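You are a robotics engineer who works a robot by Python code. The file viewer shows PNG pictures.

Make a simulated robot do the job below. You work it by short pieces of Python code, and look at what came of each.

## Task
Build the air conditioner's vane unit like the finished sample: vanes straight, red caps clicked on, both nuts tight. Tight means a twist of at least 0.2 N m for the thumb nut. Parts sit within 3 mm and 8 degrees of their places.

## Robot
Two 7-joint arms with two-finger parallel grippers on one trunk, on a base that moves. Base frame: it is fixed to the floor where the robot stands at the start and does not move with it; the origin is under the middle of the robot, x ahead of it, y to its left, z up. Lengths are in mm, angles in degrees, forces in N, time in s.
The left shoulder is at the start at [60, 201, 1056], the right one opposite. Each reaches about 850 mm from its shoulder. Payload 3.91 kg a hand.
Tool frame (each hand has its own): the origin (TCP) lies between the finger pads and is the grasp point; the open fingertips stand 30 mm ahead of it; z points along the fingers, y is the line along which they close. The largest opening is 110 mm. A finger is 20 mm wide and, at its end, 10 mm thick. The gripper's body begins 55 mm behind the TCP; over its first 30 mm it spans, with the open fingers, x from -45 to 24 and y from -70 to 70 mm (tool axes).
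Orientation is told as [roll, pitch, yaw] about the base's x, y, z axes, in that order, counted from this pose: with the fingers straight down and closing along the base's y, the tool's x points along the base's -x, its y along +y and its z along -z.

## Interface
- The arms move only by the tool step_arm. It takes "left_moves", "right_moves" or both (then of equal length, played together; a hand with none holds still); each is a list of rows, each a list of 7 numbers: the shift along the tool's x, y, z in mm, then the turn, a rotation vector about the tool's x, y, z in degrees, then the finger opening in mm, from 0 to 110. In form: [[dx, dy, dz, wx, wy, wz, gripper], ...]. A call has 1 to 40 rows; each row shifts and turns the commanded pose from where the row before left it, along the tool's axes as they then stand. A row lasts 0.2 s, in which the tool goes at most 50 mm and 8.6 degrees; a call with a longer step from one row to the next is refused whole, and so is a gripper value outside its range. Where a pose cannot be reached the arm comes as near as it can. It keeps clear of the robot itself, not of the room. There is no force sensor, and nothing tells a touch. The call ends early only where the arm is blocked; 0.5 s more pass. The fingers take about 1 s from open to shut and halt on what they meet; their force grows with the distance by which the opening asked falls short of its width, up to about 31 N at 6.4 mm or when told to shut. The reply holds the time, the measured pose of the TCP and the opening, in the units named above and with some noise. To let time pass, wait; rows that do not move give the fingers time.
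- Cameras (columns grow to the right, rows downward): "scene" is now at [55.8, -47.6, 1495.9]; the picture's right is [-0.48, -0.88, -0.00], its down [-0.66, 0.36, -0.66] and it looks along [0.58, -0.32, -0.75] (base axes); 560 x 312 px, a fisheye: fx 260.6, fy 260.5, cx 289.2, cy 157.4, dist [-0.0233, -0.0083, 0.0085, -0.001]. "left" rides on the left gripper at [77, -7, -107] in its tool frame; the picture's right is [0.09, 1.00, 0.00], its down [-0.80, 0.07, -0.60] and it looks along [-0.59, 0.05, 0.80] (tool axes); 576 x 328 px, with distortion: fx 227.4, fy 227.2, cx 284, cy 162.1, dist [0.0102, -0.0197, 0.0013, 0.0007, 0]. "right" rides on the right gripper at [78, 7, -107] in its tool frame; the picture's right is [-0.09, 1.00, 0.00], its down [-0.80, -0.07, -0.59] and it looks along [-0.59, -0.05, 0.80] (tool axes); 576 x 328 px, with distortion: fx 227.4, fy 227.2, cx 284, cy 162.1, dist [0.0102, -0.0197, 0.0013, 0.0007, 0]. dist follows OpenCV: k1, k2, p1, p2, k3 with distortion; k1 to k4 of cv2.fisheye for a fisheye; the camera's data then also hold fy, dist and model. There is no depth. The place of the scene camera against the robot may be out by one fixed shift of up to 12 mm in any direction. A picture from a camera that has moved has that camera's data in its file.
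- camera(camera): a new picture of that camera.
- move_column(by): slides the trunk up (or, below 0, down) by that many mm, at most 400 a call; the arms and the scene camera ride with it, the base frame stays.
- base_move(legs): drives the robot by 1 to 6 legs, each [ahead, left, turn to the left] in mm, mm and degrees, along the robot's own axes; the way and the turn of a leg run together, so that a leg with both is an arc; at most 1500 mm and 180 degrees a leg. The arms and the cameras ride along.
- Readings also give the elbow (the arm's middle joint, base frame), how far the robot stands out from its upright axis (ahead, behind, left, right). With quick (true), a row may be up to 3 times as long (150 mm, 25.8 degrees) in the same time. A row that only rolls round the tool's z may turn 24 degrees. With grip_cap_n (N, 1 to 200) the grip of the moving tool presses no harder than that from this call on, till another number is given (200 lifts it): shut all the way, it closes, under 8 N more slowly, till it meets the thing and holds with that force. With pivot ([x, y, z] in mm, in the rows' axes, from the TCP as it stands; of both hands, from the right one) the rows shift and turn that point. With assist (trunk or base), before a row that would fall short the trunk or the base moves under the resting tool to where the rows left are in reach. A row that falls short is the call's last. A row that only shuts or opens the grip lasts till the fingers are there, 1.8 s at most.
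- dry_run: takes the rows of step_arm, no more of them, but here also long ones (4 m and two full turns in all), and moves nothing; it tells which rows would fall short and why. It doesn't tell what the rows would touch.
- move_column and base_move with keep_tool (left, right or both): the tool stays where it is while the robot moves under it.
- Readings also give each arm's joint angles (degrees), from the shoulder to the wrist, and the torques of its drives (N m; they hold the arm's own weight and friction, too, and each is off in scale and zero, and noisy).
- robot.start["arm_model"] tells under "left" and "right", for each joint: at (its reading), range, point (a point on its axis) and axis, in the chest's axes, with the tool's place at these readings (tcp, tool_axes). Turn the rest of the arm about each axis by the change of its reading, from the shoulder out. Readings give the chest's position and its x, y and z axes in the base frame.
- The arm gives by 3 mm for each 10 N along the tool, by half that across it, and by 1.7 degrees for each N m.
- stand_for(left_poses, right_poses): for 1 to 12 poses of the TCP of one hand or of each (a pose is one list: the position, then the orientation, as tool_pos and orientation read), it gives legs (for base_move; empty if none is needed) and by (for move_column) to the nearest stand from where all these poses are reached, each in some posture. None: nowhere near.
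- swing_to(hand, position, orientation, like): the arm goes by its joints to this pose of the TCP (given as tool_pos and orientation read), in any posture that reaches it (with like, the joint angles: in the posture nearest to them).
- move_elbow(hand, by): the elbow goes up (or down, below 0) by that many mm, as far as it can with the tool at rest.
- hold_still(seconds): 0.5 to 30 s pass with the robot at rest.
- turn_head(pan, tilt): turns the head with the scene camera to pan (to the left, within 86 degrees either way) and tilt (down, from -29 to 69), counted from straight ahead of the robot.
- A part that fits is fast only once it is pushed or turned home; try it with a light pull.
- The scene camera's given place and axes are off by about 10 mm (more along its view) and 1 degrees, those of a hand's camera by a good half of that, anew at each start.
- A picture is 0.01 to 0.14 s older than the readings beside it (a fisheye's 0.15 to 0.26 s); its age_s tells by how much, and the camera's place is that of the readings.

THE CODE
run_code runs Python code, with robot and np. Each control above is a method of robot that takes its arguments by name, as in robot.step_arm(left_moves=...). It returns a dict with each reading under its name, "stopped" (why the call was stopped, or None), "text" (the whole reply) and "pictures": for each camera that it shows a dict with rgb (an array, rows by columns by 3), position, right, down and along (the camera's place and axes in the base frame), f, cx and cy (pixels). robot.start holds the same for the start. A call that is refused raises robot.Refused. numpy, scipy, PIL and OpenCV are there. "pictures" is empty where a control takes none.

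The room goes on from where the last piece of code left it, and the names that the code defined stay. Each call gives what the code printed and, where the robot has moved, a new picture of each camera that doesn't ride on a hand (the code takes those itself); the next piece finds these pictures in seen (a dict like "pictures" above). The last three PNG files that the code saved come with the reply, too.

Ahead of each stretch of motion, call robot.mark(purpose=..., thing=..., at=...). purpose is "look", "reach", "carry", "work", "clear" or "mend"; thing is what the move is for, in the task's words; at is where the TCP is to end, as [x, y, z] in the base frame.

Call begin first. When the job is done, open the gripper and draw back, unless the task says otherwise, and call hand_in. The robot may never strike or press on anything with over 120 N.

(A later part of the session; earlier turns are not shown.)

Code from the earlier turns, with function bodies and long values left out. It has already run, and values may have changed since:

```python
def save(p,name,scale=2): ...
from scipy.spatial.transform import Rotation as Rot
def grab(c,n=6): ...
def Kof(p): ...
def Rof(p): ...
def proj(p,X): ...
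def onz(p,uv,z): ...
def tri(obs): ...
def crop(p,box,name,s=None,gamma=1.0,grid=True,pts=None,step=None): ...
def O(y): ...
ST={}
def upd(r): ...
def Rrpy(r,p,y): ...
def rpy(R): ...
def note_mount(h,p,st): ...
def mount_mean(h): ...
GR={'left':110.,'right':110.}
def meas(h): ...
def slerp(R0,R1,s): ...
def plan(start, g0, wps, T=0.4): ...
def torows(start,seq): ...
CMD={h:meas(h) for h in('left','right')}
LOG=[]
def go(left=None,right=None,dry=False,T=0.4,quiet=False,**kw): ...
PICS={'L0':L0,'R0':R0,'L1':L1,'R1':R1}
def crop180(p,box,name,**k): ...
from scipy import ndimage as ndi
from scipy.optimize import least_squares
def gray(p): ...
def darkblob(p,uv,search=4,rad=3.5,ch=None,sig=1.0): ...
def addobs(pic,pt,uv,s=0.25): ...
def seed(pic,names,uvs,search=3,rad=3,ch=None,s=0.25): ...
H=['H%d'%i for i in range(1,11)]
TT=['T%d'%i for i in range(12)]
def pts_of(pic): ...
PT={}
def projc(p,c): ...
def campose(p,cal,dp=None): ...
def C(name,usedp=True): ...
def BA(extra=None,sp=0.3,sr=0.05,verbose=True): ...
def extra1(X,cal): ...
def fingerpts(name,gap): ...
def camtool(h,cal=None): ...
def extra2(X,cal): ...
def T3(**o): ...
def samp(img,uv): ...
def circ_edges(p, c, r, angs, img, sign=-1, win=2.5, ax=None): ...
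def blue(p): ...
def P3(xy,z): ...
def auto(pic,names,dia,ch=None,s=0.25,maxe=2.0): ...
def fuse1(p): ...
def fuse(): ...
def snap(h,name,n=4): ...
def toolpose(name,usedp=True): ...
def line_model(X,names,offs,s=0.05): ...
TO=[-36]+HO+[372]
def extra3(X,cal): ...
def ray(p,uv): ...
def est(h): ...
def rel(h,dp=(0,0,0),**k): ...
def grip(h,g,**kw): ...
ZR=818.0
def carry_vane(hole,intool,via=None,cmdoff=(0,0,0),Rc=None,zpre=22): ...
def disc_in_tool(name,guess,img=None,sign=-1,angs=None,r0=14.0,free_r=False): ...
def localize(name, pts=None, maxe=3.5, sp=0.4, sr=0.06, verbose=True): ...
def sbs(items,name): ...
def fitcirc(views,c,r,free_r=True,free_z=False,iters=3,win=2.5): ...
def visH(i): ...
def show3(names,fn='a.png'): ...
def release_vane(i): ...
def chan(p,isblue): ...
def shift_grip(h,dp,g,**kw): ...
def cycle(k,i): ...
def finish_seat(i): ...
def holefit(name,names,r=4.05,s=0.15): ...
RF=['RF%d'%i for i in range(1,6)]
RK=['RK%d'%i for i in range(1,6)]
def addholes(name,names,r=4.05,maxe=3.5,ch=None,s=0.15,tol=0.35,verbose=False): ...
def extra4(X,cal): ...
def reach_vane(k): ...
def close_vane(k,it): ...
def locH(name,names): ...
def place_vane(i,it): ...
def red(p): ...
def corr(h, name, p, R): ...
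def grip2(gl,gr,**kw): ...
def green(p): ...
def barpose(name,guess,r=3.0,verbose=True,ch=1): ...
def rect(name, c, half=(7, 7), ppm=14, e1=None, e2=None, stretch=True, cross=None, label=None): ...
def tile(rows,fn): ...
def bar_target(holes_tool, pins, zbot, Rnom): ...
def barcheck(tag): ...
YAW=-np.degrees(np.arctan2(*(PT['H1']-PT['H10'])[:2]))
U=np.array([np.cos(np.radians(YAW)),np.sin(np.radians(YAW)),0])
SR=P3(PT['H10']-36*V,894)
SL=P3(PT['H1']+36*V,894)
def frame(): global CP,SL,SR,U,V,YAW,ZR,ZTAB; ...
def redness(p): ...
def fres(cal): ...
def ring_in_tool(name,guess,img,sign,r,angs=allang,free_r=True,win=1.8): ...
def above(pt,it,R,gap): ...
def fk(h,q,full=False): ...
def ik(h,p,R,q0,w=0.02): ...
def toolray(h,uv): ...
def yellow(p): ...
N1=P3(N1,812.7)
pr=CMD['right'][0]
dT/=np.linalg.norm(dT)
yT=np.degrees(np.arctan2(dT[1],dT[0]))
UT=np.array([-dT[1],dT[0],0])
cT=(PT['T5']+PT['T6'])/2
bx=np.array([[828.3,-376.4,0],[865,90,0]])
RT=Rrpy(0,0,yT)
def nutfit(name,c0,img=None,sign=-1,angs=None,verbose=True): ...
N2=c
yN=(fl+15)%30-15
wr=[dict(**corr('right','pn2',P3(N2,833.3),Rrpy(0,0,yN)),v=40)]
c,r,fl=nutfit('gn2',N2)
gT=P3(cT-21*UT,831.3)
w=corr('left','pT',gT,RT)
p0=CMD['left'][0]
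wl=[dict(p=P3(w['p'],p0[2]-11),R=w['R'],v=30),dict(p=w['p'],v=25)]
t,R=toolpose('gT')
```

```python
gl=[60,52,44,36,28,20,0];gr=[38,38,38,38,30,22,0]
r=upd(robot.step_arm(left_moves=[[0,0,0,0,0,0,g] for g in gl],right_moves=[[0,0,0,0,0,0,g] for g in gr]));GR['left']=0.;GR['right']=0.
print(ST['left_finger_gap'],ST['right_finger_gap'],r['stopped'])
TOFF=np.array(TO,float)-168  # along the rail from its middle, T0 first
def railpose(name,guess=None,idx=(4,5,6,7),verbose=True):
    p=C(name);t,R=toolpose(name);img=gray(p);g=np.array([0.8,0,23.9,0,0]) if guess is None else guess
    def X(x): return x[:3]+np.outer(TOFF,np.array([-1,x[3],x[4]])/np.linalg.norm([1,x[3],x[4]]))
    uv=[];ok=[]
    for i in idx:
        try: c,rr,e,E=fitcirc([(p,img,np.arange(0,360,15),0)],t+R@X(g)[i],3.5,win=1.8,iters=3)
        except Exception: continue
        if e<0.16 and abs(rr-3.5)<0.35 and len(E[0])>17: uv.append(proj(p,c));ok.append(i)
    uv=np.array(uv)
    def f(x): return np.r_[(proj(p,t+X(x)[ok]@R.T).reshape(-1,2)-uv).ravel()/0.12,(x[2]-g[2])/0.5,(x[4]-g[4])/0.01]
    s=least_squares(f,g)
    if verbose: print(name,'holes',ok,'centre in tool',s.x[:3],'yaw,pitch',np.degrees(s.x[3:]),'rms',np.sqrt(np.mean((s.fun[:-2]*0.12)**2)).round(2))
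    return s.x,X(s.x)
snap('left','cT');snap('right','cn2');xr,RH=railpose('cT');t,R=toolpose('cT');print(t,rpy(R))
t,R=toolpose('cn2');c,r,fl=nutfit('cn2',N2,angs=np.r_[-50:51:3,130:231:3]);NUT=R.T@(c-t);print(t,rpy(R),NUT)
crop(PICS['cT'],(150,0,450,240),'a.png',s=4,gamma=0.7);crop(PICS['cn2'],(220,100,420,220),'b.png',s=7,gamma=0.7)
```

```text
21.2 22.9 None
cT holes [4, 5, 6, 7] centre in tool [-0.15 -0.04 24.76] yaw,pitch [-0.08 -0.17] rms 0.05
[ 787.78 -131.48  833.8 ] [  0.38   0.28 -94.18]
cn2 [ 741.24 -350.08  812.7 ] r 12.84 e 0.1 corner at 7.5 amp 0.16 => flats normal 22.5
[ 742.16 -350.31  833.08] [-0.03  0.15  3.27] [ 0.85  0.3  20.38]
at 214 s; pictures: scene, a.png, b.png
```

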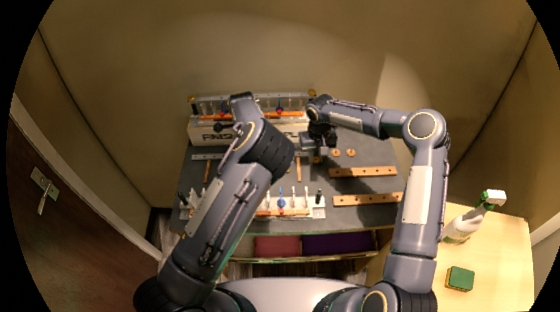

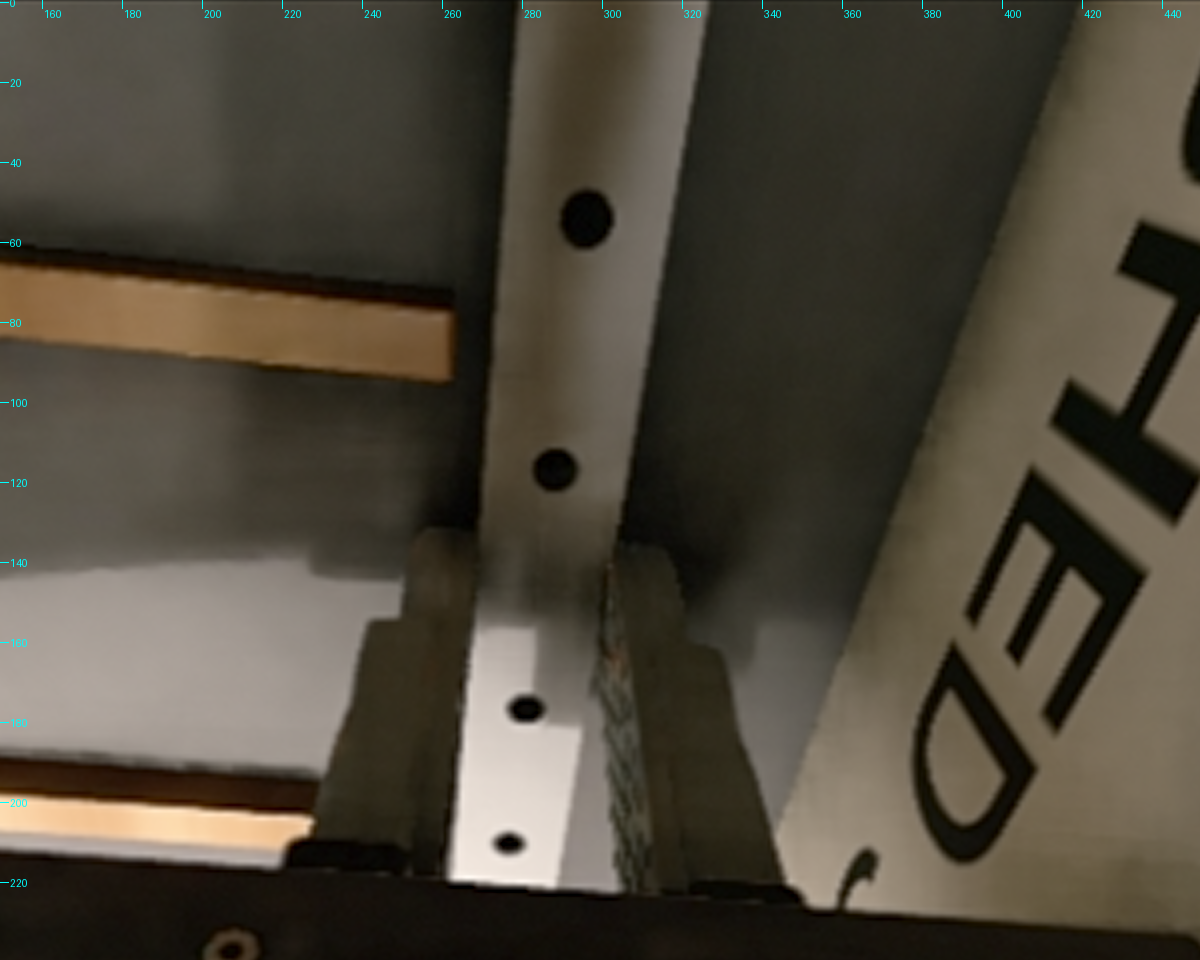

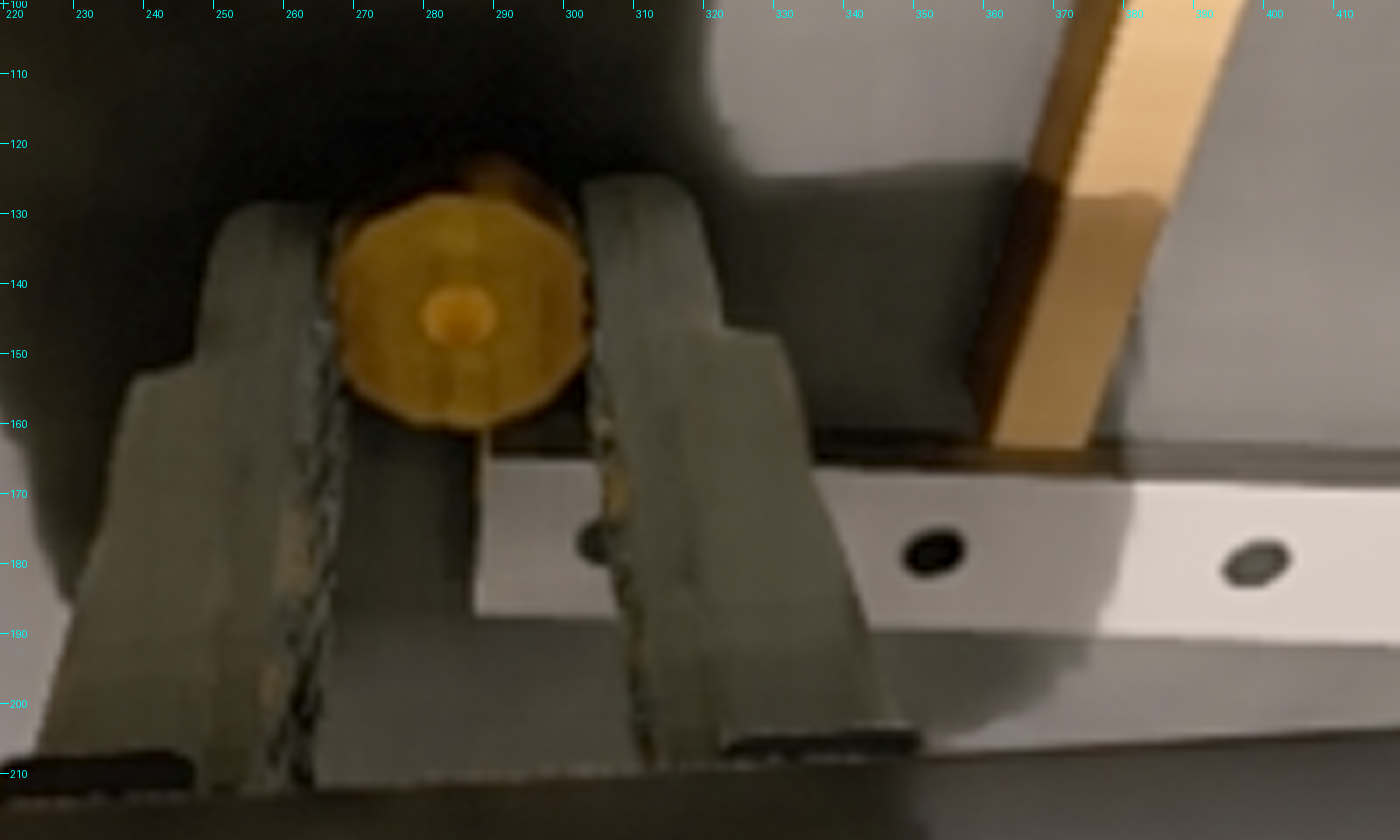

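```python
xr,RH=railpose('cT',np.array([-0.1,0,25.5,0,0]))
PINS=np.array([SL]+[P3(PT[h],ZR+69) for h in H]+[SR])
def rail_target(RH,zbot,Rnom):
    d=RH[-1]-RH[0];d/=np.linalg.norm(d);w=SR-SL;w/=np.linalg.norm(w)
    R=Rot.align_vectors([w,Rnom[:,1]],[d,[0,1,0]],weights=[1000,1])[0].as_matrix()
    return P3((SL+SR)/2,zbot+8)-R@RH.mean(0),R
tT,RTT=rail_target(RH,900,Rrpy(0,0,YAW-90));print(tT,rpy(RTT))
pl,Rl=CMD['left'];pr=CMD['right'][0];t,R=toolpose('cT');Rc=(Rl@R.T)@RTT;Rc=slerp(Rc,RTT,0.4)
oL=np.array([1.2,-1.8,-1.0])
wl=[dict(p=pl+[0,0,12]-1*U,v=30),dict(p=P3(pl,960)-6*U,v=100),dict(p=P3(tT,960)+oL,R=Rc,v=130),dict(p=tT+oL,v=35)]
obs=np.array([542,-388,950.])
wr=[dict(p=pr+[0,0,25],v=80),dict(p=P3(pr,990)+[-30,-30,0],v=180),dict(p=P3(obs,990),R=Rrpy(0,0,YAW+90),w=41),dict(p=obs,v=80)]
r=go(wl,wr,dry=True)
if 'every row' in r['text']:
    robot.mark(purpose='carry',thing='top rail above the studs',at=list(tT))
    go(wl,wr)
    snap('left','qT');snap('right','oT');addholes('oT',RF[:2]+RK[:4],r=4.5,tol=0.5,s=0.2);localize('oT')
    xr,RH=railpose('qT',xr);t,R=toolpose('qT');print(rpy(R));print((t+RH@R.T-PINS)[[0,5,6,11]])
    crop(PICS['qT'],(100,0,500,240),'a.png',s=4,gamma=0.7);crop(PICS['oT'],(100,60,400,240),'b.png',s=5,gamma=0.7)
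```

```text
cT holes [4, 5, 6, 7] centre in tool [-0.31 -0.02 25.15] yaw,pitch [-0.09 -0.44] rms 0.02
[ 591.71 -123.68  933.15] [ -0.     0.44 -94.32]
22 rows every row is in reach
left cmd [ 592.91 -125.48  932.15] [ -0.07   0.24 -94.34] meas [590.1, -123.2, 935.0] [-0.3, 0.3, -94.2] gap 21.2 q [-68.9, 62.3, -76.3, 109.7, -132.9, -59.5, 66.9] t 218.4
right cmd [ 542. -388.  950.] [ 0.    0.   85.59] meas [538.8, -388.3, 952.2] [0.3, -0.2, 85.3] gap 22.9 q [35.0, 36.2, 61.5, 116.0, -54.7, 68.7, -35.2] t 218.4
oT n 4 dp [-0.06 -0.03 -0.01  0.49 -0.63 -0.15] rms 0.09
qT holes [6, 7] centre in tool [-0.32 -0.07 25.15] yaw,pitch [-0.   -0.45] rms 0.0
[ -0.27   0.35 -94.13]
[[-2.39  0.87 15.04]
 [-1.5   0.81 21.46]
 [-1.25  0.78 21.55]
 [-0.39  0.7  15.76]]
at 218 s; pictures: scene, a.png, b.png
```

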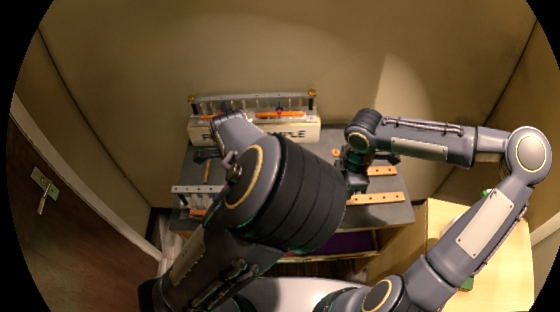

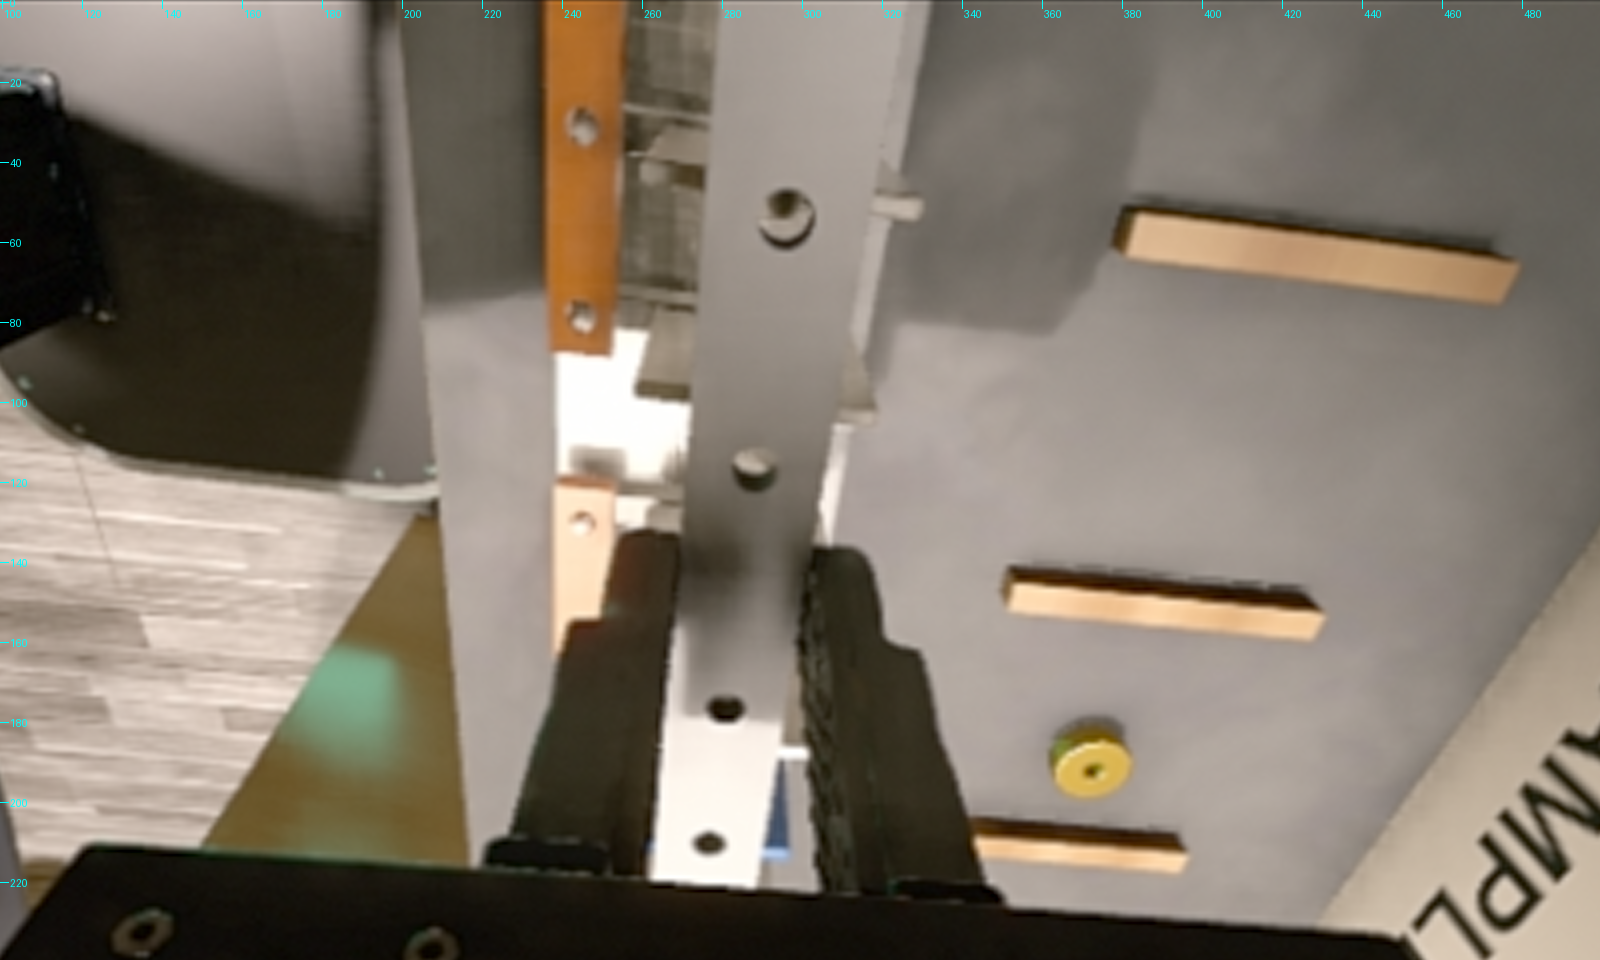

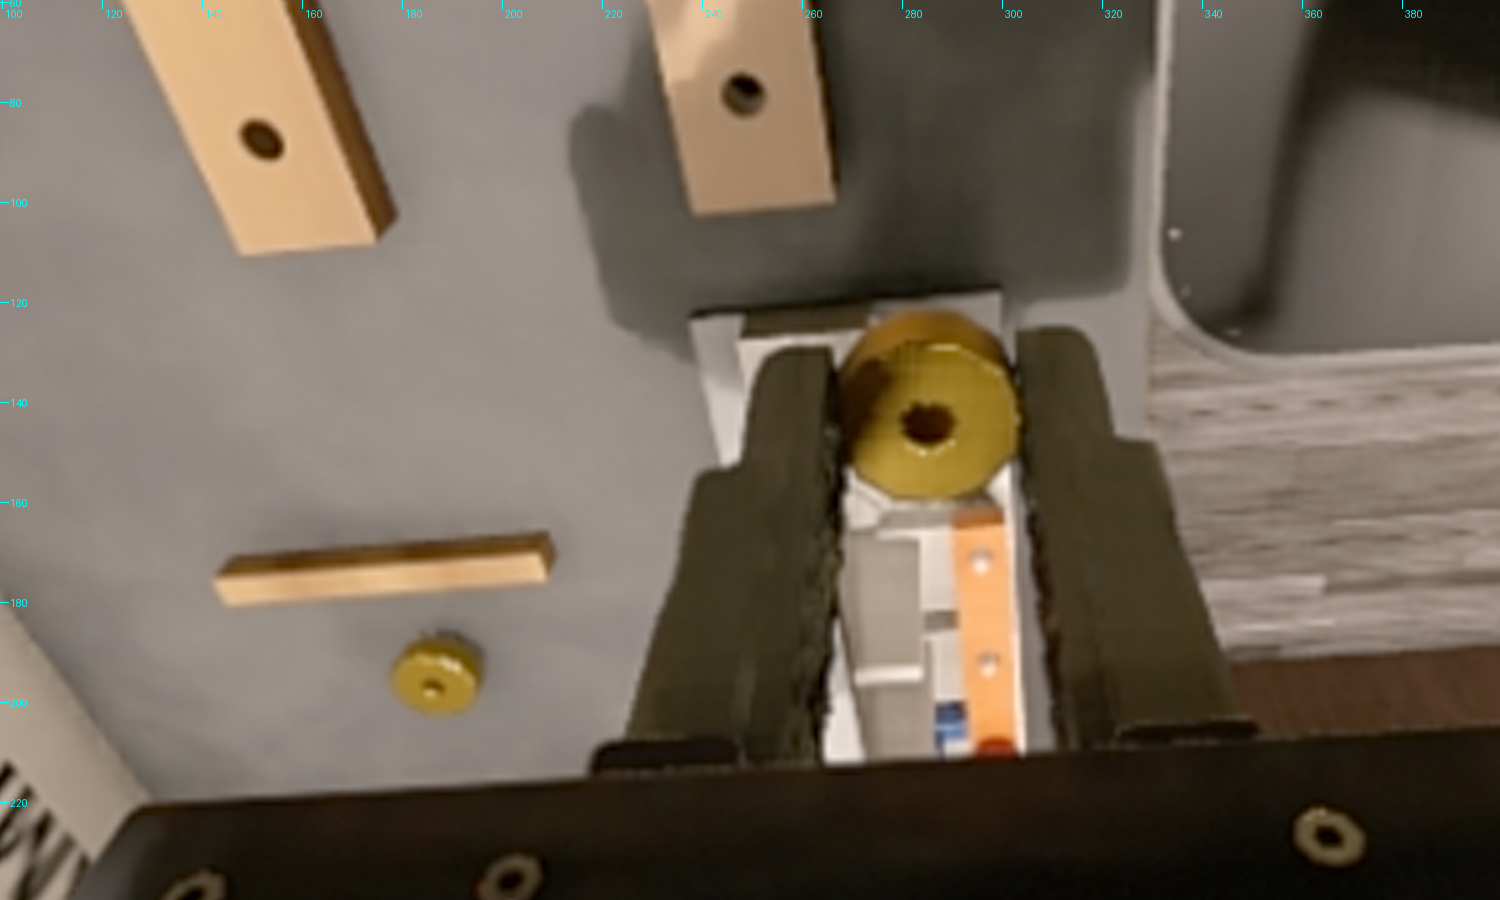

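```python
import inspect
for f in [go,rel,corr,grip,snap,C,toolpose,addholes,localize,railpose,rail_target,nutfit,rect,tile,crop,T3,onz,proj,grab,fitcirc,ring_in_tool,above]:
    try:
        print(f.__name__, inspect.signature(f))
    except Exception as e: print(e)
print(CMD, GR)
print(PINS.round(2))
print(RH.round(2))
print(list(PICS.keys())[-15:])
snap('left','qU')
from PIL import Image
Image.fromarray(PICS['qU']['rgb']).resize((1728,984),Image.LANCZOS).save('a.png')
print(PICS['qU'].keys())
```

```text
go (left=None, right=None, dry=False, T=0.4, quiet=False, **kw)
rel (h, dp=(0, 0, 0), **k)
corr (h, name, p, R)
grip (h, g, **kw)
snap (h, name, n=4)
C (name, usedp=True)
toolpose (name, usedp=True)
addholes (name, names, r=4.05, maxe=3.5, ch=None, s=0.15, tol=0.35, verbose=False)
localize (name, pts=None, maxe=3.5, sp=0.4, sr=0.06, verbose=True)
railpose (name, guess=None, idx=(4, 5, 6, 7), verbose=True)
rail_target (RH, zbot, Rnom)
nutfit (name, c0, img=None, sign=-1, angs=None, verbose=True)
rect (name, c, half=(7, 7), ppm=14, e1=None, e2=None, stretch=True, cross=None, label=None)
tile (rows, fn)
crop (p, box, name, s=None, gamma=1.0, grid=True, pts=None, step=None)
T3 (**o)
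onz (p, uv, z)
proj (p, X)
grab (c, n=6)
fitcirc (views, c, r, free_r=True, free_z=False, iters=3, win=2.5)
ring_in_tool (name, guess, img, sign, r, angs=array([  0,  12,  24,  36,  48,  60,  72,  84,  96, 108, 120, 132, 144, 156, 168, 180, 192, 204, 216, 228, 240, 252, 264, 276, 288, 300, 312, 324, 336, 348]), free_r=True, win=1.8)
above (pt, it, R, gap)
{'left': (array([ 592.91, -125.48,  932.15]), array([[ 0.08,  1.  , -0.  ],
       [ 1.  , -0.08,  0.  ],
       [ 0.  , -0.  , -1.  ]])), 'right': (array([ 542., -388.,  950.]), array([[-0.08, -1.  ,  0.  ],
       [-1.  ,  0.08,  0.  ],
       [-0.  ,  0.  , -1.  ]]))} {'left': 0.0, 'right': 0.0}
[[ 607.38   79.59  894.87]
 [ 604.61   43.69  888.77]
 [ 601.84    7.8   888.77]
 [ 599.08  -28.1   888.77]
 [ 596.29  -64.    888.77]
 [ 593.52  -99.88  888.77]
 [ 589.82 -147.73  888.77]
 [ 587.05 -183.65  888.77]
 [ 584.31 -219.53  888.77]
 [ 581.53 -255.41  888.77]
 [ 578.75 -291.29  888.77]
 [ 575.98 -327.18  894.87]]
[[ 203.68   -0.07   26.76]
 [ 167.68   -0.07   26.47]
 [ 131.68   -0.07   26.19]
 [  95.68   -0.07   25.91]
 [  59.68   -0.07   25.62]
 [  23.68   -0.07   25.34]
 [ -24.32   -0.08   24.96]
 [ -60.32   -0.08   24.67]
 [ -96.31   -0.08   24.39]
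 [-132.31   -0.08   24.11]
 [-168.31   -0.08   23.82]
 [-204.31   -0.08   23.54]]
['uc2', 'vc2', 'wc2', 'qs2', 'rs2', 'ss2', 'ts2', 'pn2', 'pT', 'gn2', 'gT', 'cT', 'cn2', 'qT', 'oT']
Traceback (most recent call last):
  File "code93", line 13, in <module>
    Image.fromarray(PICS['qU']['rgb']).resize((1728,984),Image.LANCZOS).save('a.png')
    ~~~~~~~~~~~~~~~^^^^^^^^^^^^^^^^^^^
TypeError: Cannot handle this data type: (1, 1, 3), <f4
at 218 s; pictures: none, as the robot has not moved
```

```python
Image.fromarray(PICS['qU']['rgb'].clip(0,255).astype(np.uint8)).resize((1728,984),Image.LANCZOS).save('a.png')
print(PICS['qU'].keys())
snap('right','oU')
Image.fromarray(PICS['oU']['rgb'].clip(0,255).astype(np.uint8)).resize((1728,984),Image.LANCZOS).save('b.png')
print(toolpose('qU'))
print(toolpose('qT'))
print(toolpose('cT'))
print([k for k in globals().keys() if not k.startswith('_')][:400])
```

```text
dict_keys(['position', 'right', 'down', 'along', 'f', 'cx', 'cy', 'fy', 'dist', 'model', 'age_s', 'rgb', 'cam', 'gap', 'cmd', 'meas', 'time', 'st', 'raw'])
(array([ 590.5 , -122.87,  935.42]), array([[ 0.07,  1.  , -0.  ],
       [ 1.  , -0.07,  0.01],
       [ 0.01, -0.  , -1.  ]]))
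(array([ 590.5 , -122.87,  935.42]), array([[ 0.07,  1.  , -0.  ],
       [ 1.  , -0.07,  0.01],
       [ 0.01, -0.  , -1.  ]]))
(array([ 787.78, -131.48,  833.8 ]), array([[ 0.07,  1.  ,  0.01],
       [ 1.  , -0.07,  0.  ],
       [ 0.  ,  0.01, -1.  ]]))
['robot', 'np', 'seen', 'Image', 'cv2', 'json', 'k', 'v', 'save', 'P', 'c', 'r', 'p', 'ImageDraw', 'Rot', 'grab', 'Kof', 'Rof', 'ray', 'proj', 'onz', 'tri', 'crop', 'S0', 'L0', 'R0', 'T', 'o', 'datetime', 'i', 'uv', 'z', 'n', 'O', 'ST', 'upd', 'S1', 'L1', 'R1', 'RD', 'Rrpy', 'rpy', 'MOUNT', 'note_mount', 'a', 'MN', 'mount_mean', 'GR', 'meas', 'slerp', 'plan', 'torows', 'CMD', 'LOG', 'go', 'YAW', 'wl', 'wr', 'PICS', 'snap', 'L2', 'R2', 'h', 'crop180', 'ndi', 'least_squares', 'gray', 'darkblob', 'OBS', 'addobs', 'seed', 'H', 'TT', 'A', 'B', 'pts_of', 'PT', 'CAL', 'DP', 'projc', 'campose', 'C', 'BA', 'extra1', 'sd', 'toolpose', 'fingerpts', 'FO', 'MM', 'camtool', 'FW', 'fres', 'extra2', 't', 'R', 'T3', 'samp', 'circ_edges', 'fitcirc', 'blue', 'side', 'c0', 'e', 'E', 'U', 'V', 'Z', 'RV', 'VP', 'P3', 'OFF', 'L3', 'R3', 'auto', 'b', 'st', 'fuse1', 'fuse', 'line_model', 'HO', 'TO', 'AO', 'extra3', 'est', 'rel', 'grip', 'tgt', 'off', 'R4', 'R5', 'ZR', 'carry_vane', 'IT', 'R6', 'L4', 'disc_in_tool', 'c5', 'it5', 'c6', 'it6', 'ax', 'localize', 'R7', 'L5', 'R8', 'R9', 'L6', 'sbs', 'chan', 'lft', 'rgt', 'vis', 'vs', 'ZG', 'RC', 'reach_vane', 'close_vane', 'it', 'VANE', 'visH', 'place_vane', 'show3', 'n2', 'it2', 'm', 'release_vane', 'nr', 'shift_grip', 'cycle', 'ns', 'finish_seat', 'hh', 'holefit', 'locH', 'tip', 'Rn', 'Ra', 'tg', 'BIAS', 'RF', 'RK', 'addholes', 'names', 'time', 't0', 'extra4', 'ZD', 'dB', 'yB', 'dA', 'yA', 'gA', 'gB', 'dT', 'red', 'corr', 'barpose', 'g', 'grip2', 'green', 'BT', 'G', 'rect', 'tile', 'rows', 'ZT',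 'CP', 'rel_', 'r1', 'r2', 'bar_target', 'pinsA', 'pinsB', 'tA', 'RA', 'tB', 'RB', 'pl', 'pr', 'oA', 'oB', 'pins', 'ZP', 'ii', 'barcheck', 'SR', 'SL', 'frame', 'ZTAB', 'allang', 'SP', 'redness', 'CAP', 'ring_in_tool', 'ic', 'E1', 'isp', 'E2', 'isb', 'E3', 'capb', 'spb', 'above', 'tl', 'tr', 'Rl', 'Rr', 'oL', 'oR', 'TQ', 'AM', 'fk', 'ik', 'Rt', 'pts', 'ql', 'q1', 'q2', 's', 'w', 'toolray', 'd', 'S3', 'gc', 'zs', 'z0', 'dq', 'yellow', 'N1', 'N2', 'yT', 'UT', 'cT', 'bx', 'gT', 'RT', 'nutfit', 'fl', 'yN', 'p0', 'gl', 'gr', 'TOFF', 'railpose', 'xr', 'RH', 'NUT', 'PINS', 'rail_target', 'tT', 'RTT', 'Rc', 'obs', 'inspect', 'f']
at 218 s; pictures: a.png, b.png
```

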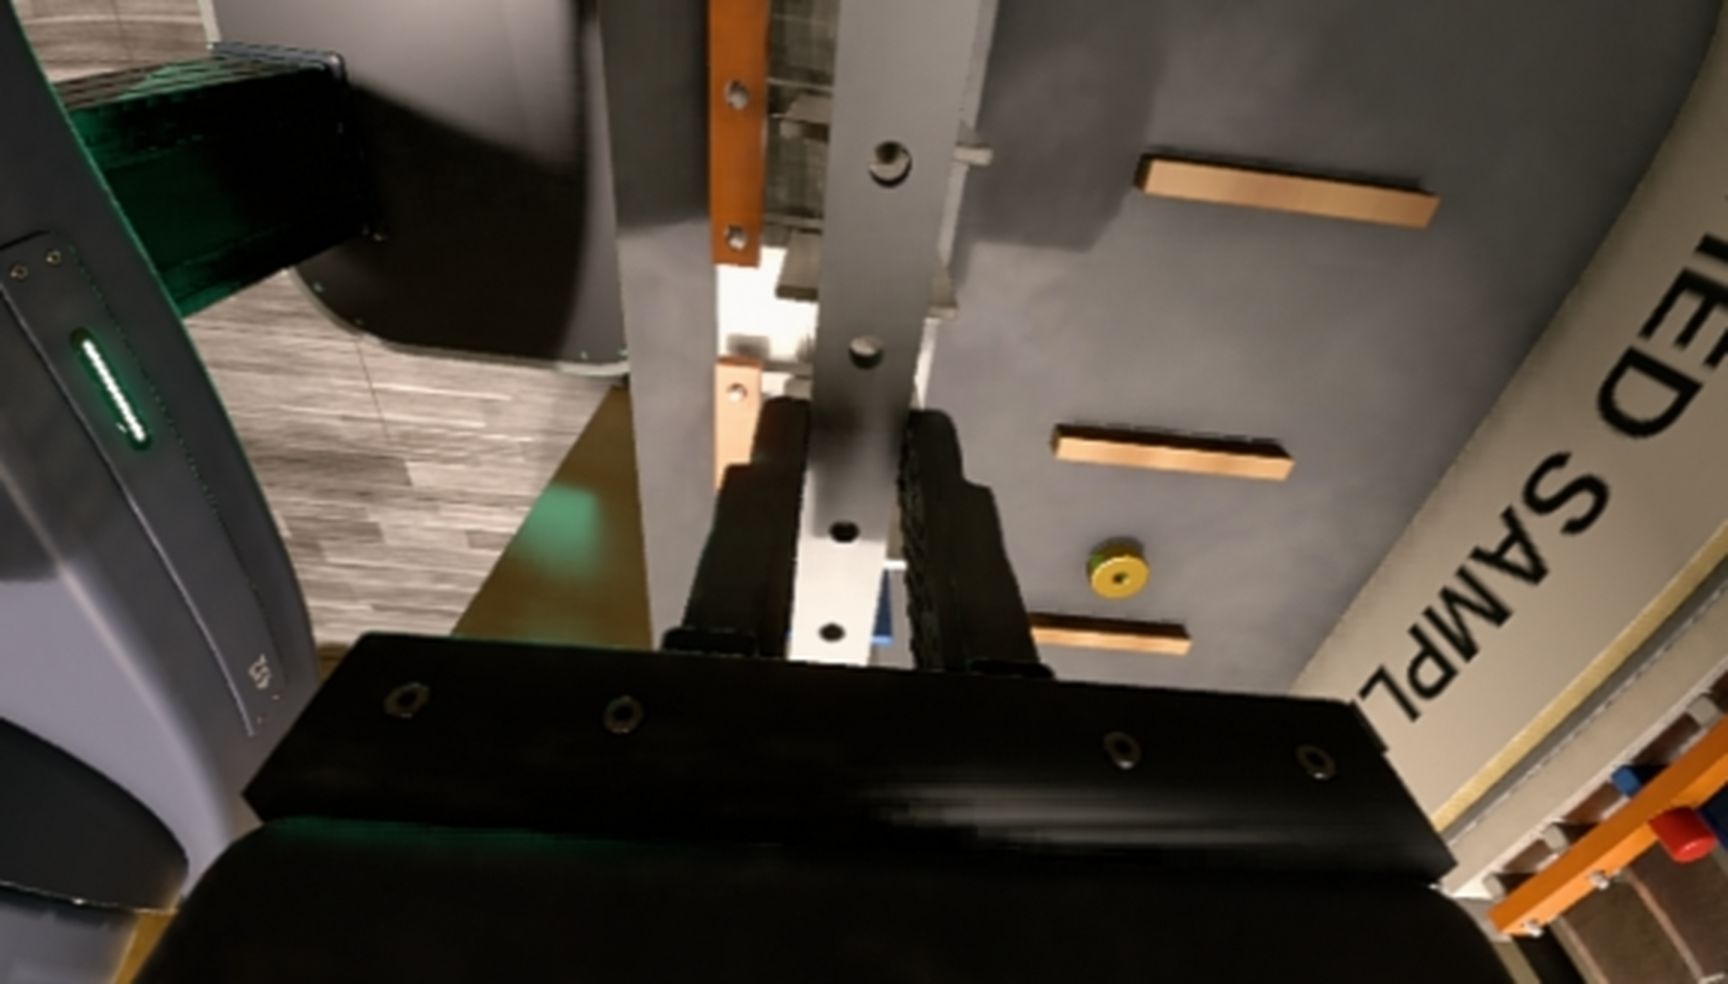

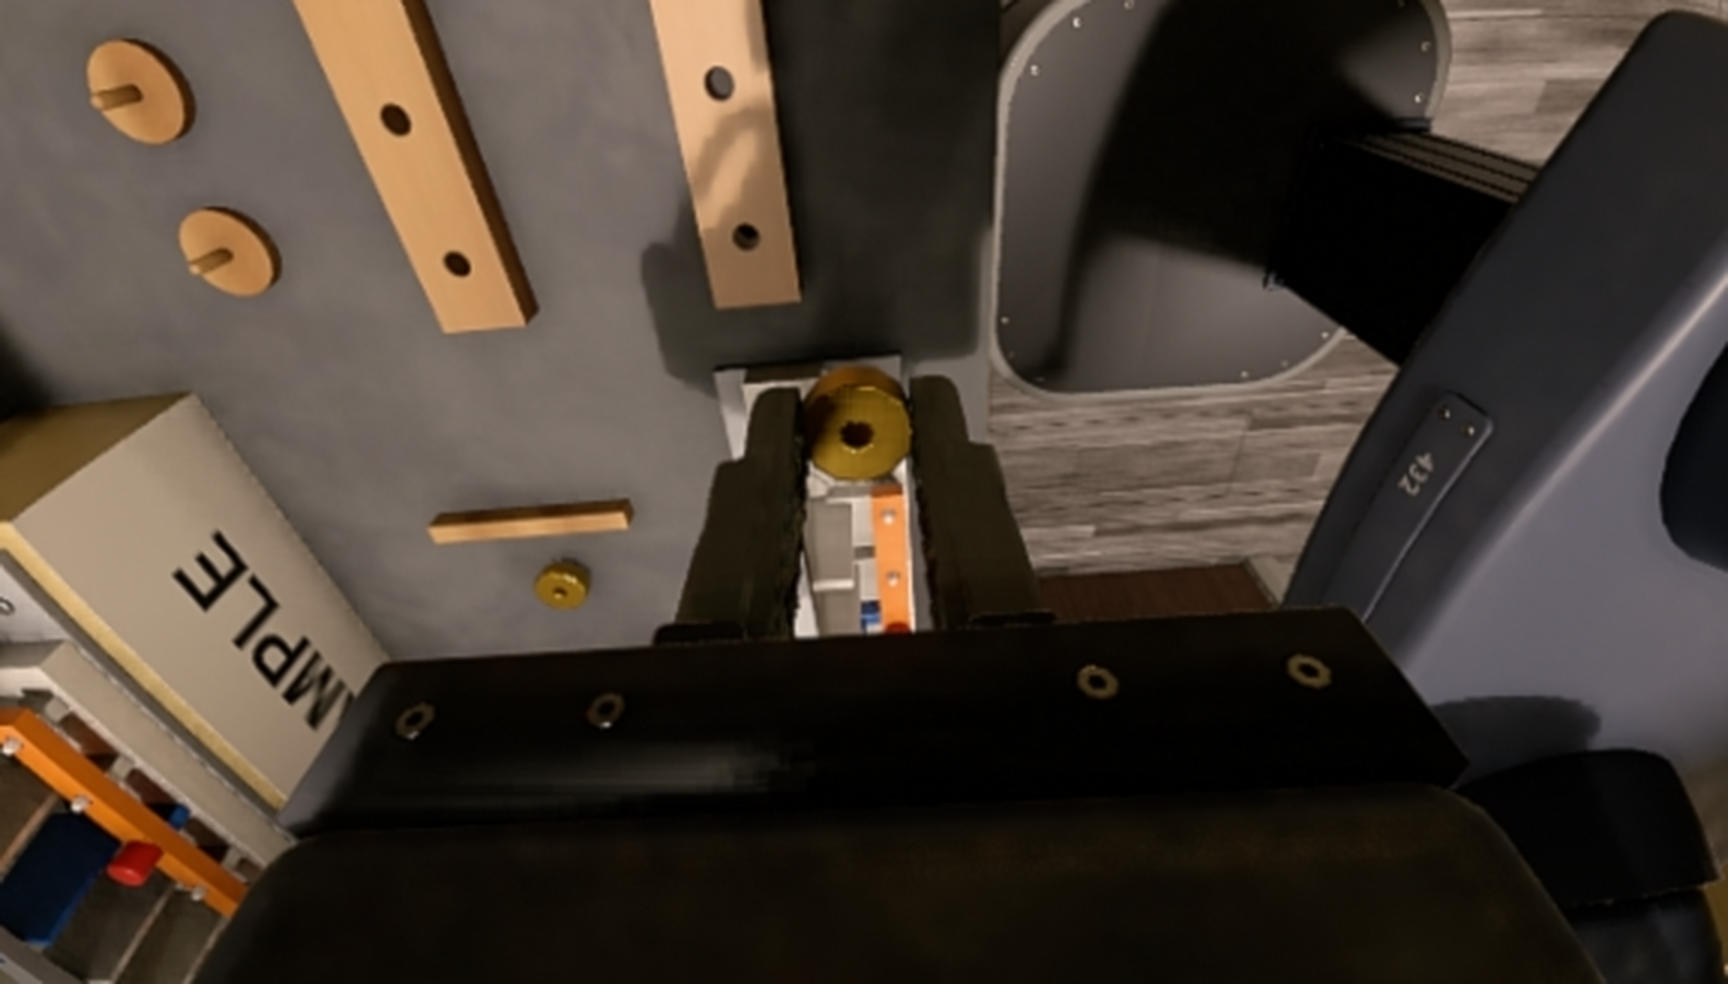

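```python
print(xr, RH[4:8])
def edgefit(name, xs, y0, sgn, zf, win=2.0):
    t,R=toolpose(name); p=C(name); img=PICS[name]['rgb'].mean(2)
    out=[]
    for x in xs:
        ys=np.linspace(y0-win,y0+win,81)
        prof=0
        for dx in (-1,-0.5,0,0.5,1):
            P_=np.array([t+R@np.array([x+dx,y,zf(x+dx)]) for y in ys])
            uv=np.array([proj(p,q) for q in P_]).reshape(-1,2)
            prof=prof+ndi.map_coordinates(img,[uv[:,1],uv[:,0]],order=3,mode='nearest')/5
        g=np.abs(np.gradient(ndi.gaussian_filter1d(prof,2)))
        j=g[5:-5].argmax()+5
        out.append((x,ys[j],g[j]*20))
    return np.array(out)
zf=lambda x: 25.15+0.0079*x
for nm in ['cT','qU']:
    print(nm)
    a=edgefit(nm,np.arange(-70,85,10),-11,1,zf); b=edgefit(nm,np.arange(-70,85,10),11,1,zf)
    print(np.c_[a,b[:,1:],(a[:,1]+b[:,1])/2,b[:,1]-a[:,1]].round(2))
Image.fromarray(PICS['cT']['rgb'].clip(0,255).astype(np.uint8)).resize((1728,984),Image.LANCZOS).save('a.png')
```

```text
[-0.32 -0.07 25.15 -0.   -0.01] [[ 59.68  -0.07  25.62]
 [ 23.68  -0.07  25.34]
 [-24.32  -0.08  24.96]
 [-60.32  -0.08  24.67]]
cT
[[-70.   -12.15  90.25  10.95  69.08  -0.6   23.1 ]
 [-60.   -11.6  110.37  11.2   70.73  -0.2   22.8 ]
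 [-50.   -11.35 116.95  11.    63.76  -0.17  22.35]
 [-40.   -11.55 126.06  11.05  60.97  -0.25  22.6 ]
 [-30.   -11.35 141.14  11.    66.27  -0.17  22.35]
 [-20.   -11.2  135.97  10.9   17.41  -0.15  22.1 ]
 [-10.   -10.7   94.68  11.55  21.07   0.43  22.25]
 [  0.   -10.75  18.79  11.65  29.12   0.45  22.4 ]
 [ 10.   -10.95  15.01  11.    19.24   0.03  21.95]
 [ 20.   -11.05  35.33  11.25  45.64   0.1   22.3 ]
 [ 30.   -11.1   38.42  11.2   48.27   0.05  22.3 ]
 [ 40.   -10.9   33.04  11.2   51.41   0.15  22.1 ]
 [ 50.   -11.    43.96  11.15  56.11   0.08  22.15]
 [ 60.   -10.95  40.64  11.1   65.84   0.08  22.05]
 [ 70.   -11.    46.92  11.15  79.33   0.08  22.15]
 [ 80.   -11.1   52.16  11.2   81.86   0.05  22.3 ]]
qU
[[-70.   -12.    97.83  11.05  83.47  -0.47  23.05]
 [-60.   -11.4  149.88  11.2   91.33  -0.1   22.6 ]
 [-50.   -11.2  141.76  11.2  109.4    0.    22.4 ]
 [-40.   -11.4  135.7   11.1  113.95  -0.15  22.5 ]
 [-30.   -11.35 165.31  11.    97.69  -0.17  22.35]
 [-20.   -11.2  142.5   12.75  34.53   0.78  23.95]
 [-10.   -10.8  106.3   11.2   60.79   0.2   22.  ]
 [  0.   -10.7   21.07  10.45  27.9   -0.12  21.15]
 [ 10.   -10.9   14.89  10.95  24.82   0.02  21.85]
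 [ 20.   -10.9   23.88  10.9  148.98   0.    21.8 ]
 [ 30.   -10.8  123.64  11.05  76.87   0.12  21.85]
 [ 40.   -11.35   7.15  11.1   11.24  -0.12  22.45]
 [ 50.   -10.9   45.31  11.05  29.41   0.08  21.95]
 [ 60.   -10.95  32.96  11.1   20.33   0.08  22.05]
 [ 70.   -11.    41.01  10.7    8.13  -0.15  21.7 ]
 [ 80.   -10.95  38.69  11.05  24.39   0.05  22.  ]]
at 218 s; pictures: a.png
```

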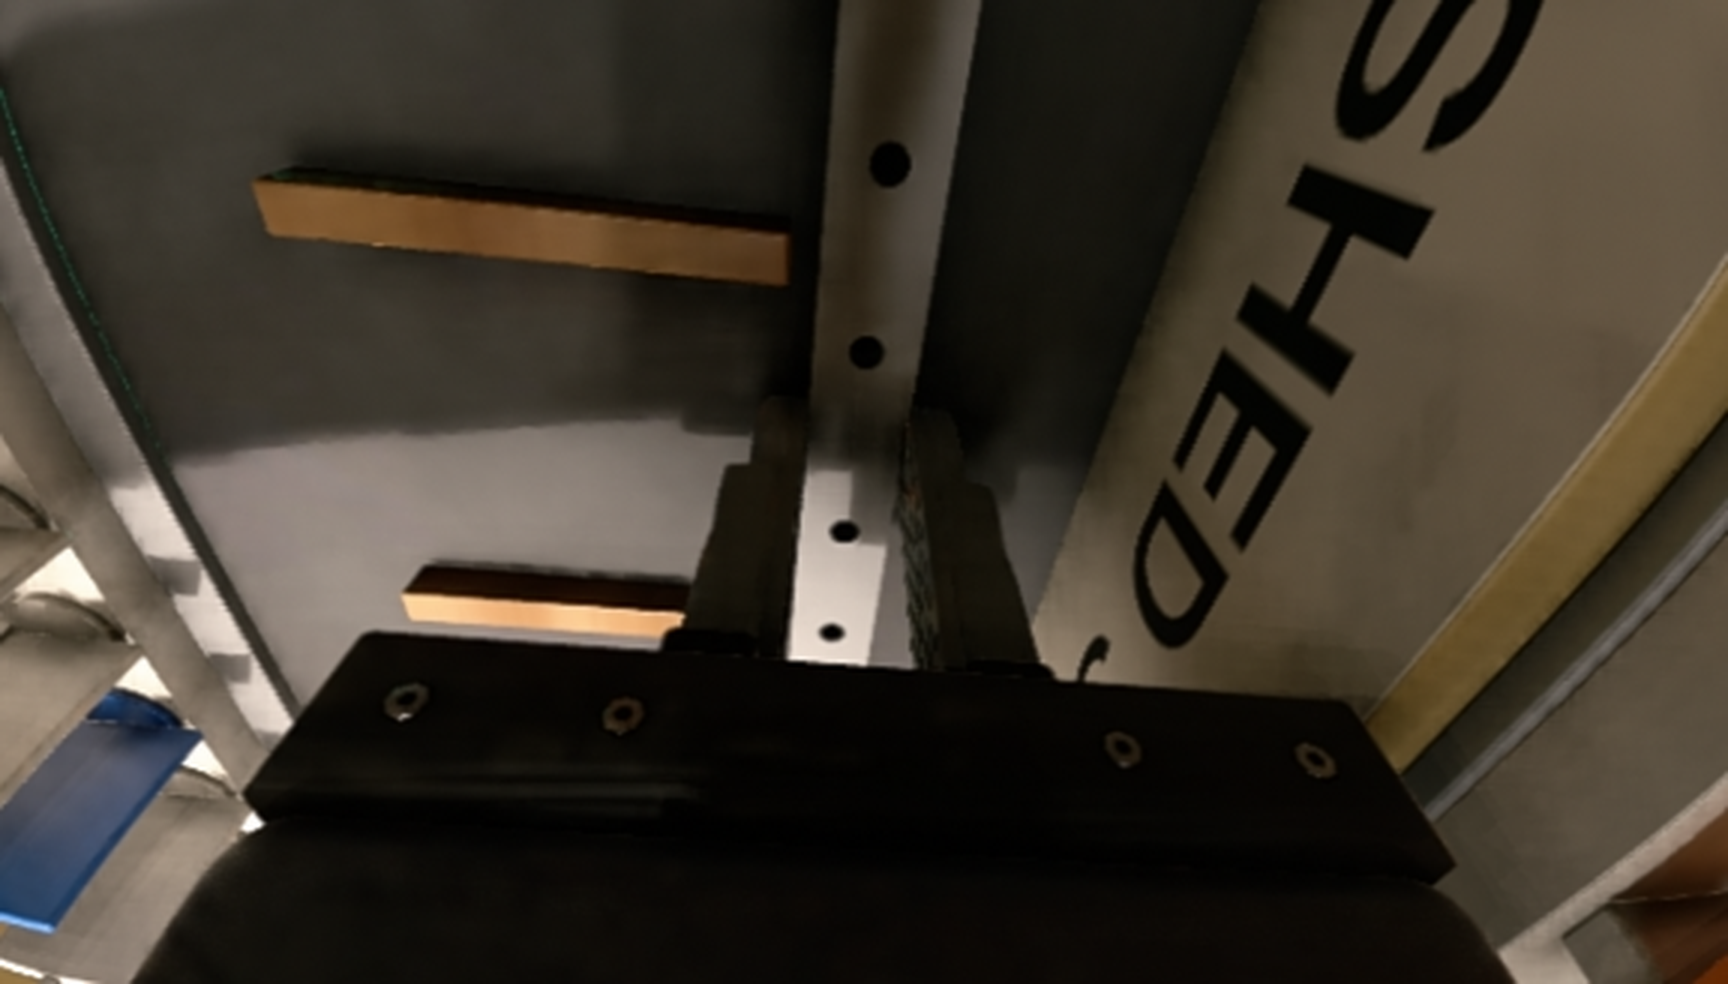

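```python
tT,RTT=rail_target(RH,898.4,Rrpy(0,0,-94.41))
print(tT,rpy(RTT))
w=corr('left','qU',tT,RTT); print(w, rpy(w['R']))
print(go(left=[dict(w,t=0.6)],right=[dict(p=np.array([576.,-386,950]),R=CMD['right'][1],t=0.6)],dry=True))
```

```text
[ 591.76 -123.69  931.55] [ -0.     0.45 -94.41]
{'p': array([ 594.17, -126.3 ,  928.28]), 'R': array([[ 0.08,  1.  ,  0.  ],
       [ 1.  , -0.08,  0.01],
       [ 0.01,  0.  , -1.  ]])} [  0.2    0.34 -94.62]
5 rows every row is in reach
{'stopped': None, 'text': 'every row is in reach', 'every row is in reach': '', 'pictures': {}}
at 218 s; pictures: scene
```

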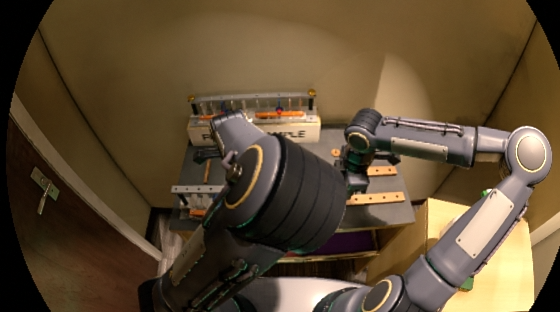

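```python
robot.mark(purpose='carry',thing='top rail',at=[591.8,-123.7,913])
r=go(left=[dict(w,t=0.6)],right=[dict(p=np.array([576.,-386,950]),R=CMD['right'][1],t=0.6)])
snap('left','rT'); snap('right','rO')
t,R=toolpose('rT'); print(t,rpy(R)); print((t+RH@R.T-PINS).round(2)[[0,4,5,6,11]])
Image.fromarray(PICS['rO']['rgb'].clip(0,255).astype(np.uint8)).resize((1728,984),Image.LANCZOS).save('b.png')
print(ST.keys()); 
```

```text
left cmd [ 594.17 -126.3   928.28] [  0.2    0.34 -94.62] meas [593.1, -124.9, 930.6] [0.3, 0.3, -94.7] gap 21.2 q [-68.6, 62.7, -75.7, 109.7, -132.3, -58.6, 66.3] t 219.8
right cmd [ 576. -386.  950.] [ 0.    0.   85.59] meas [572.8, -386.1, 952.7] [0.3, 0.0, 85.3] gap 22.9 q [31.1, 40.0, 58.6, 109.0, -55.9, 71.2, -37.2] t 219.8
[ 593.37 -125.23  930.75] [  0.23   0.39 -94.72]
[[ 2.81 -1.66 10.49]
 [ 2.04 -1.58 16.76]
 [ 1.84 -1.58 16.8 ]
 [ 1.59 -1.57 16.85]
 [ 0.59 -1.5  10.96]]
dict_keys(['stopped', 'time', 'left_tool_pos', 'left_orientation', 'left_finger_gap', 'left_joint angles', 'left_joint torques', 'left_elbow', 'right_tool_pos', 'right_orientation', 'right_finger_gap', 'right_joint angles', 'right_joint torques', 'right_elbow', 'trunk travel left (down, up)', 'robot x, y, heading', 'stands out', 'chest position', 'chest axes', 'head pan, tilt', 'arm_model', "left joints allow a turn about the tool's z of", "right joints allow a turn about the tool's z of"])
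at 220 s; pictures: scene, b.png
```

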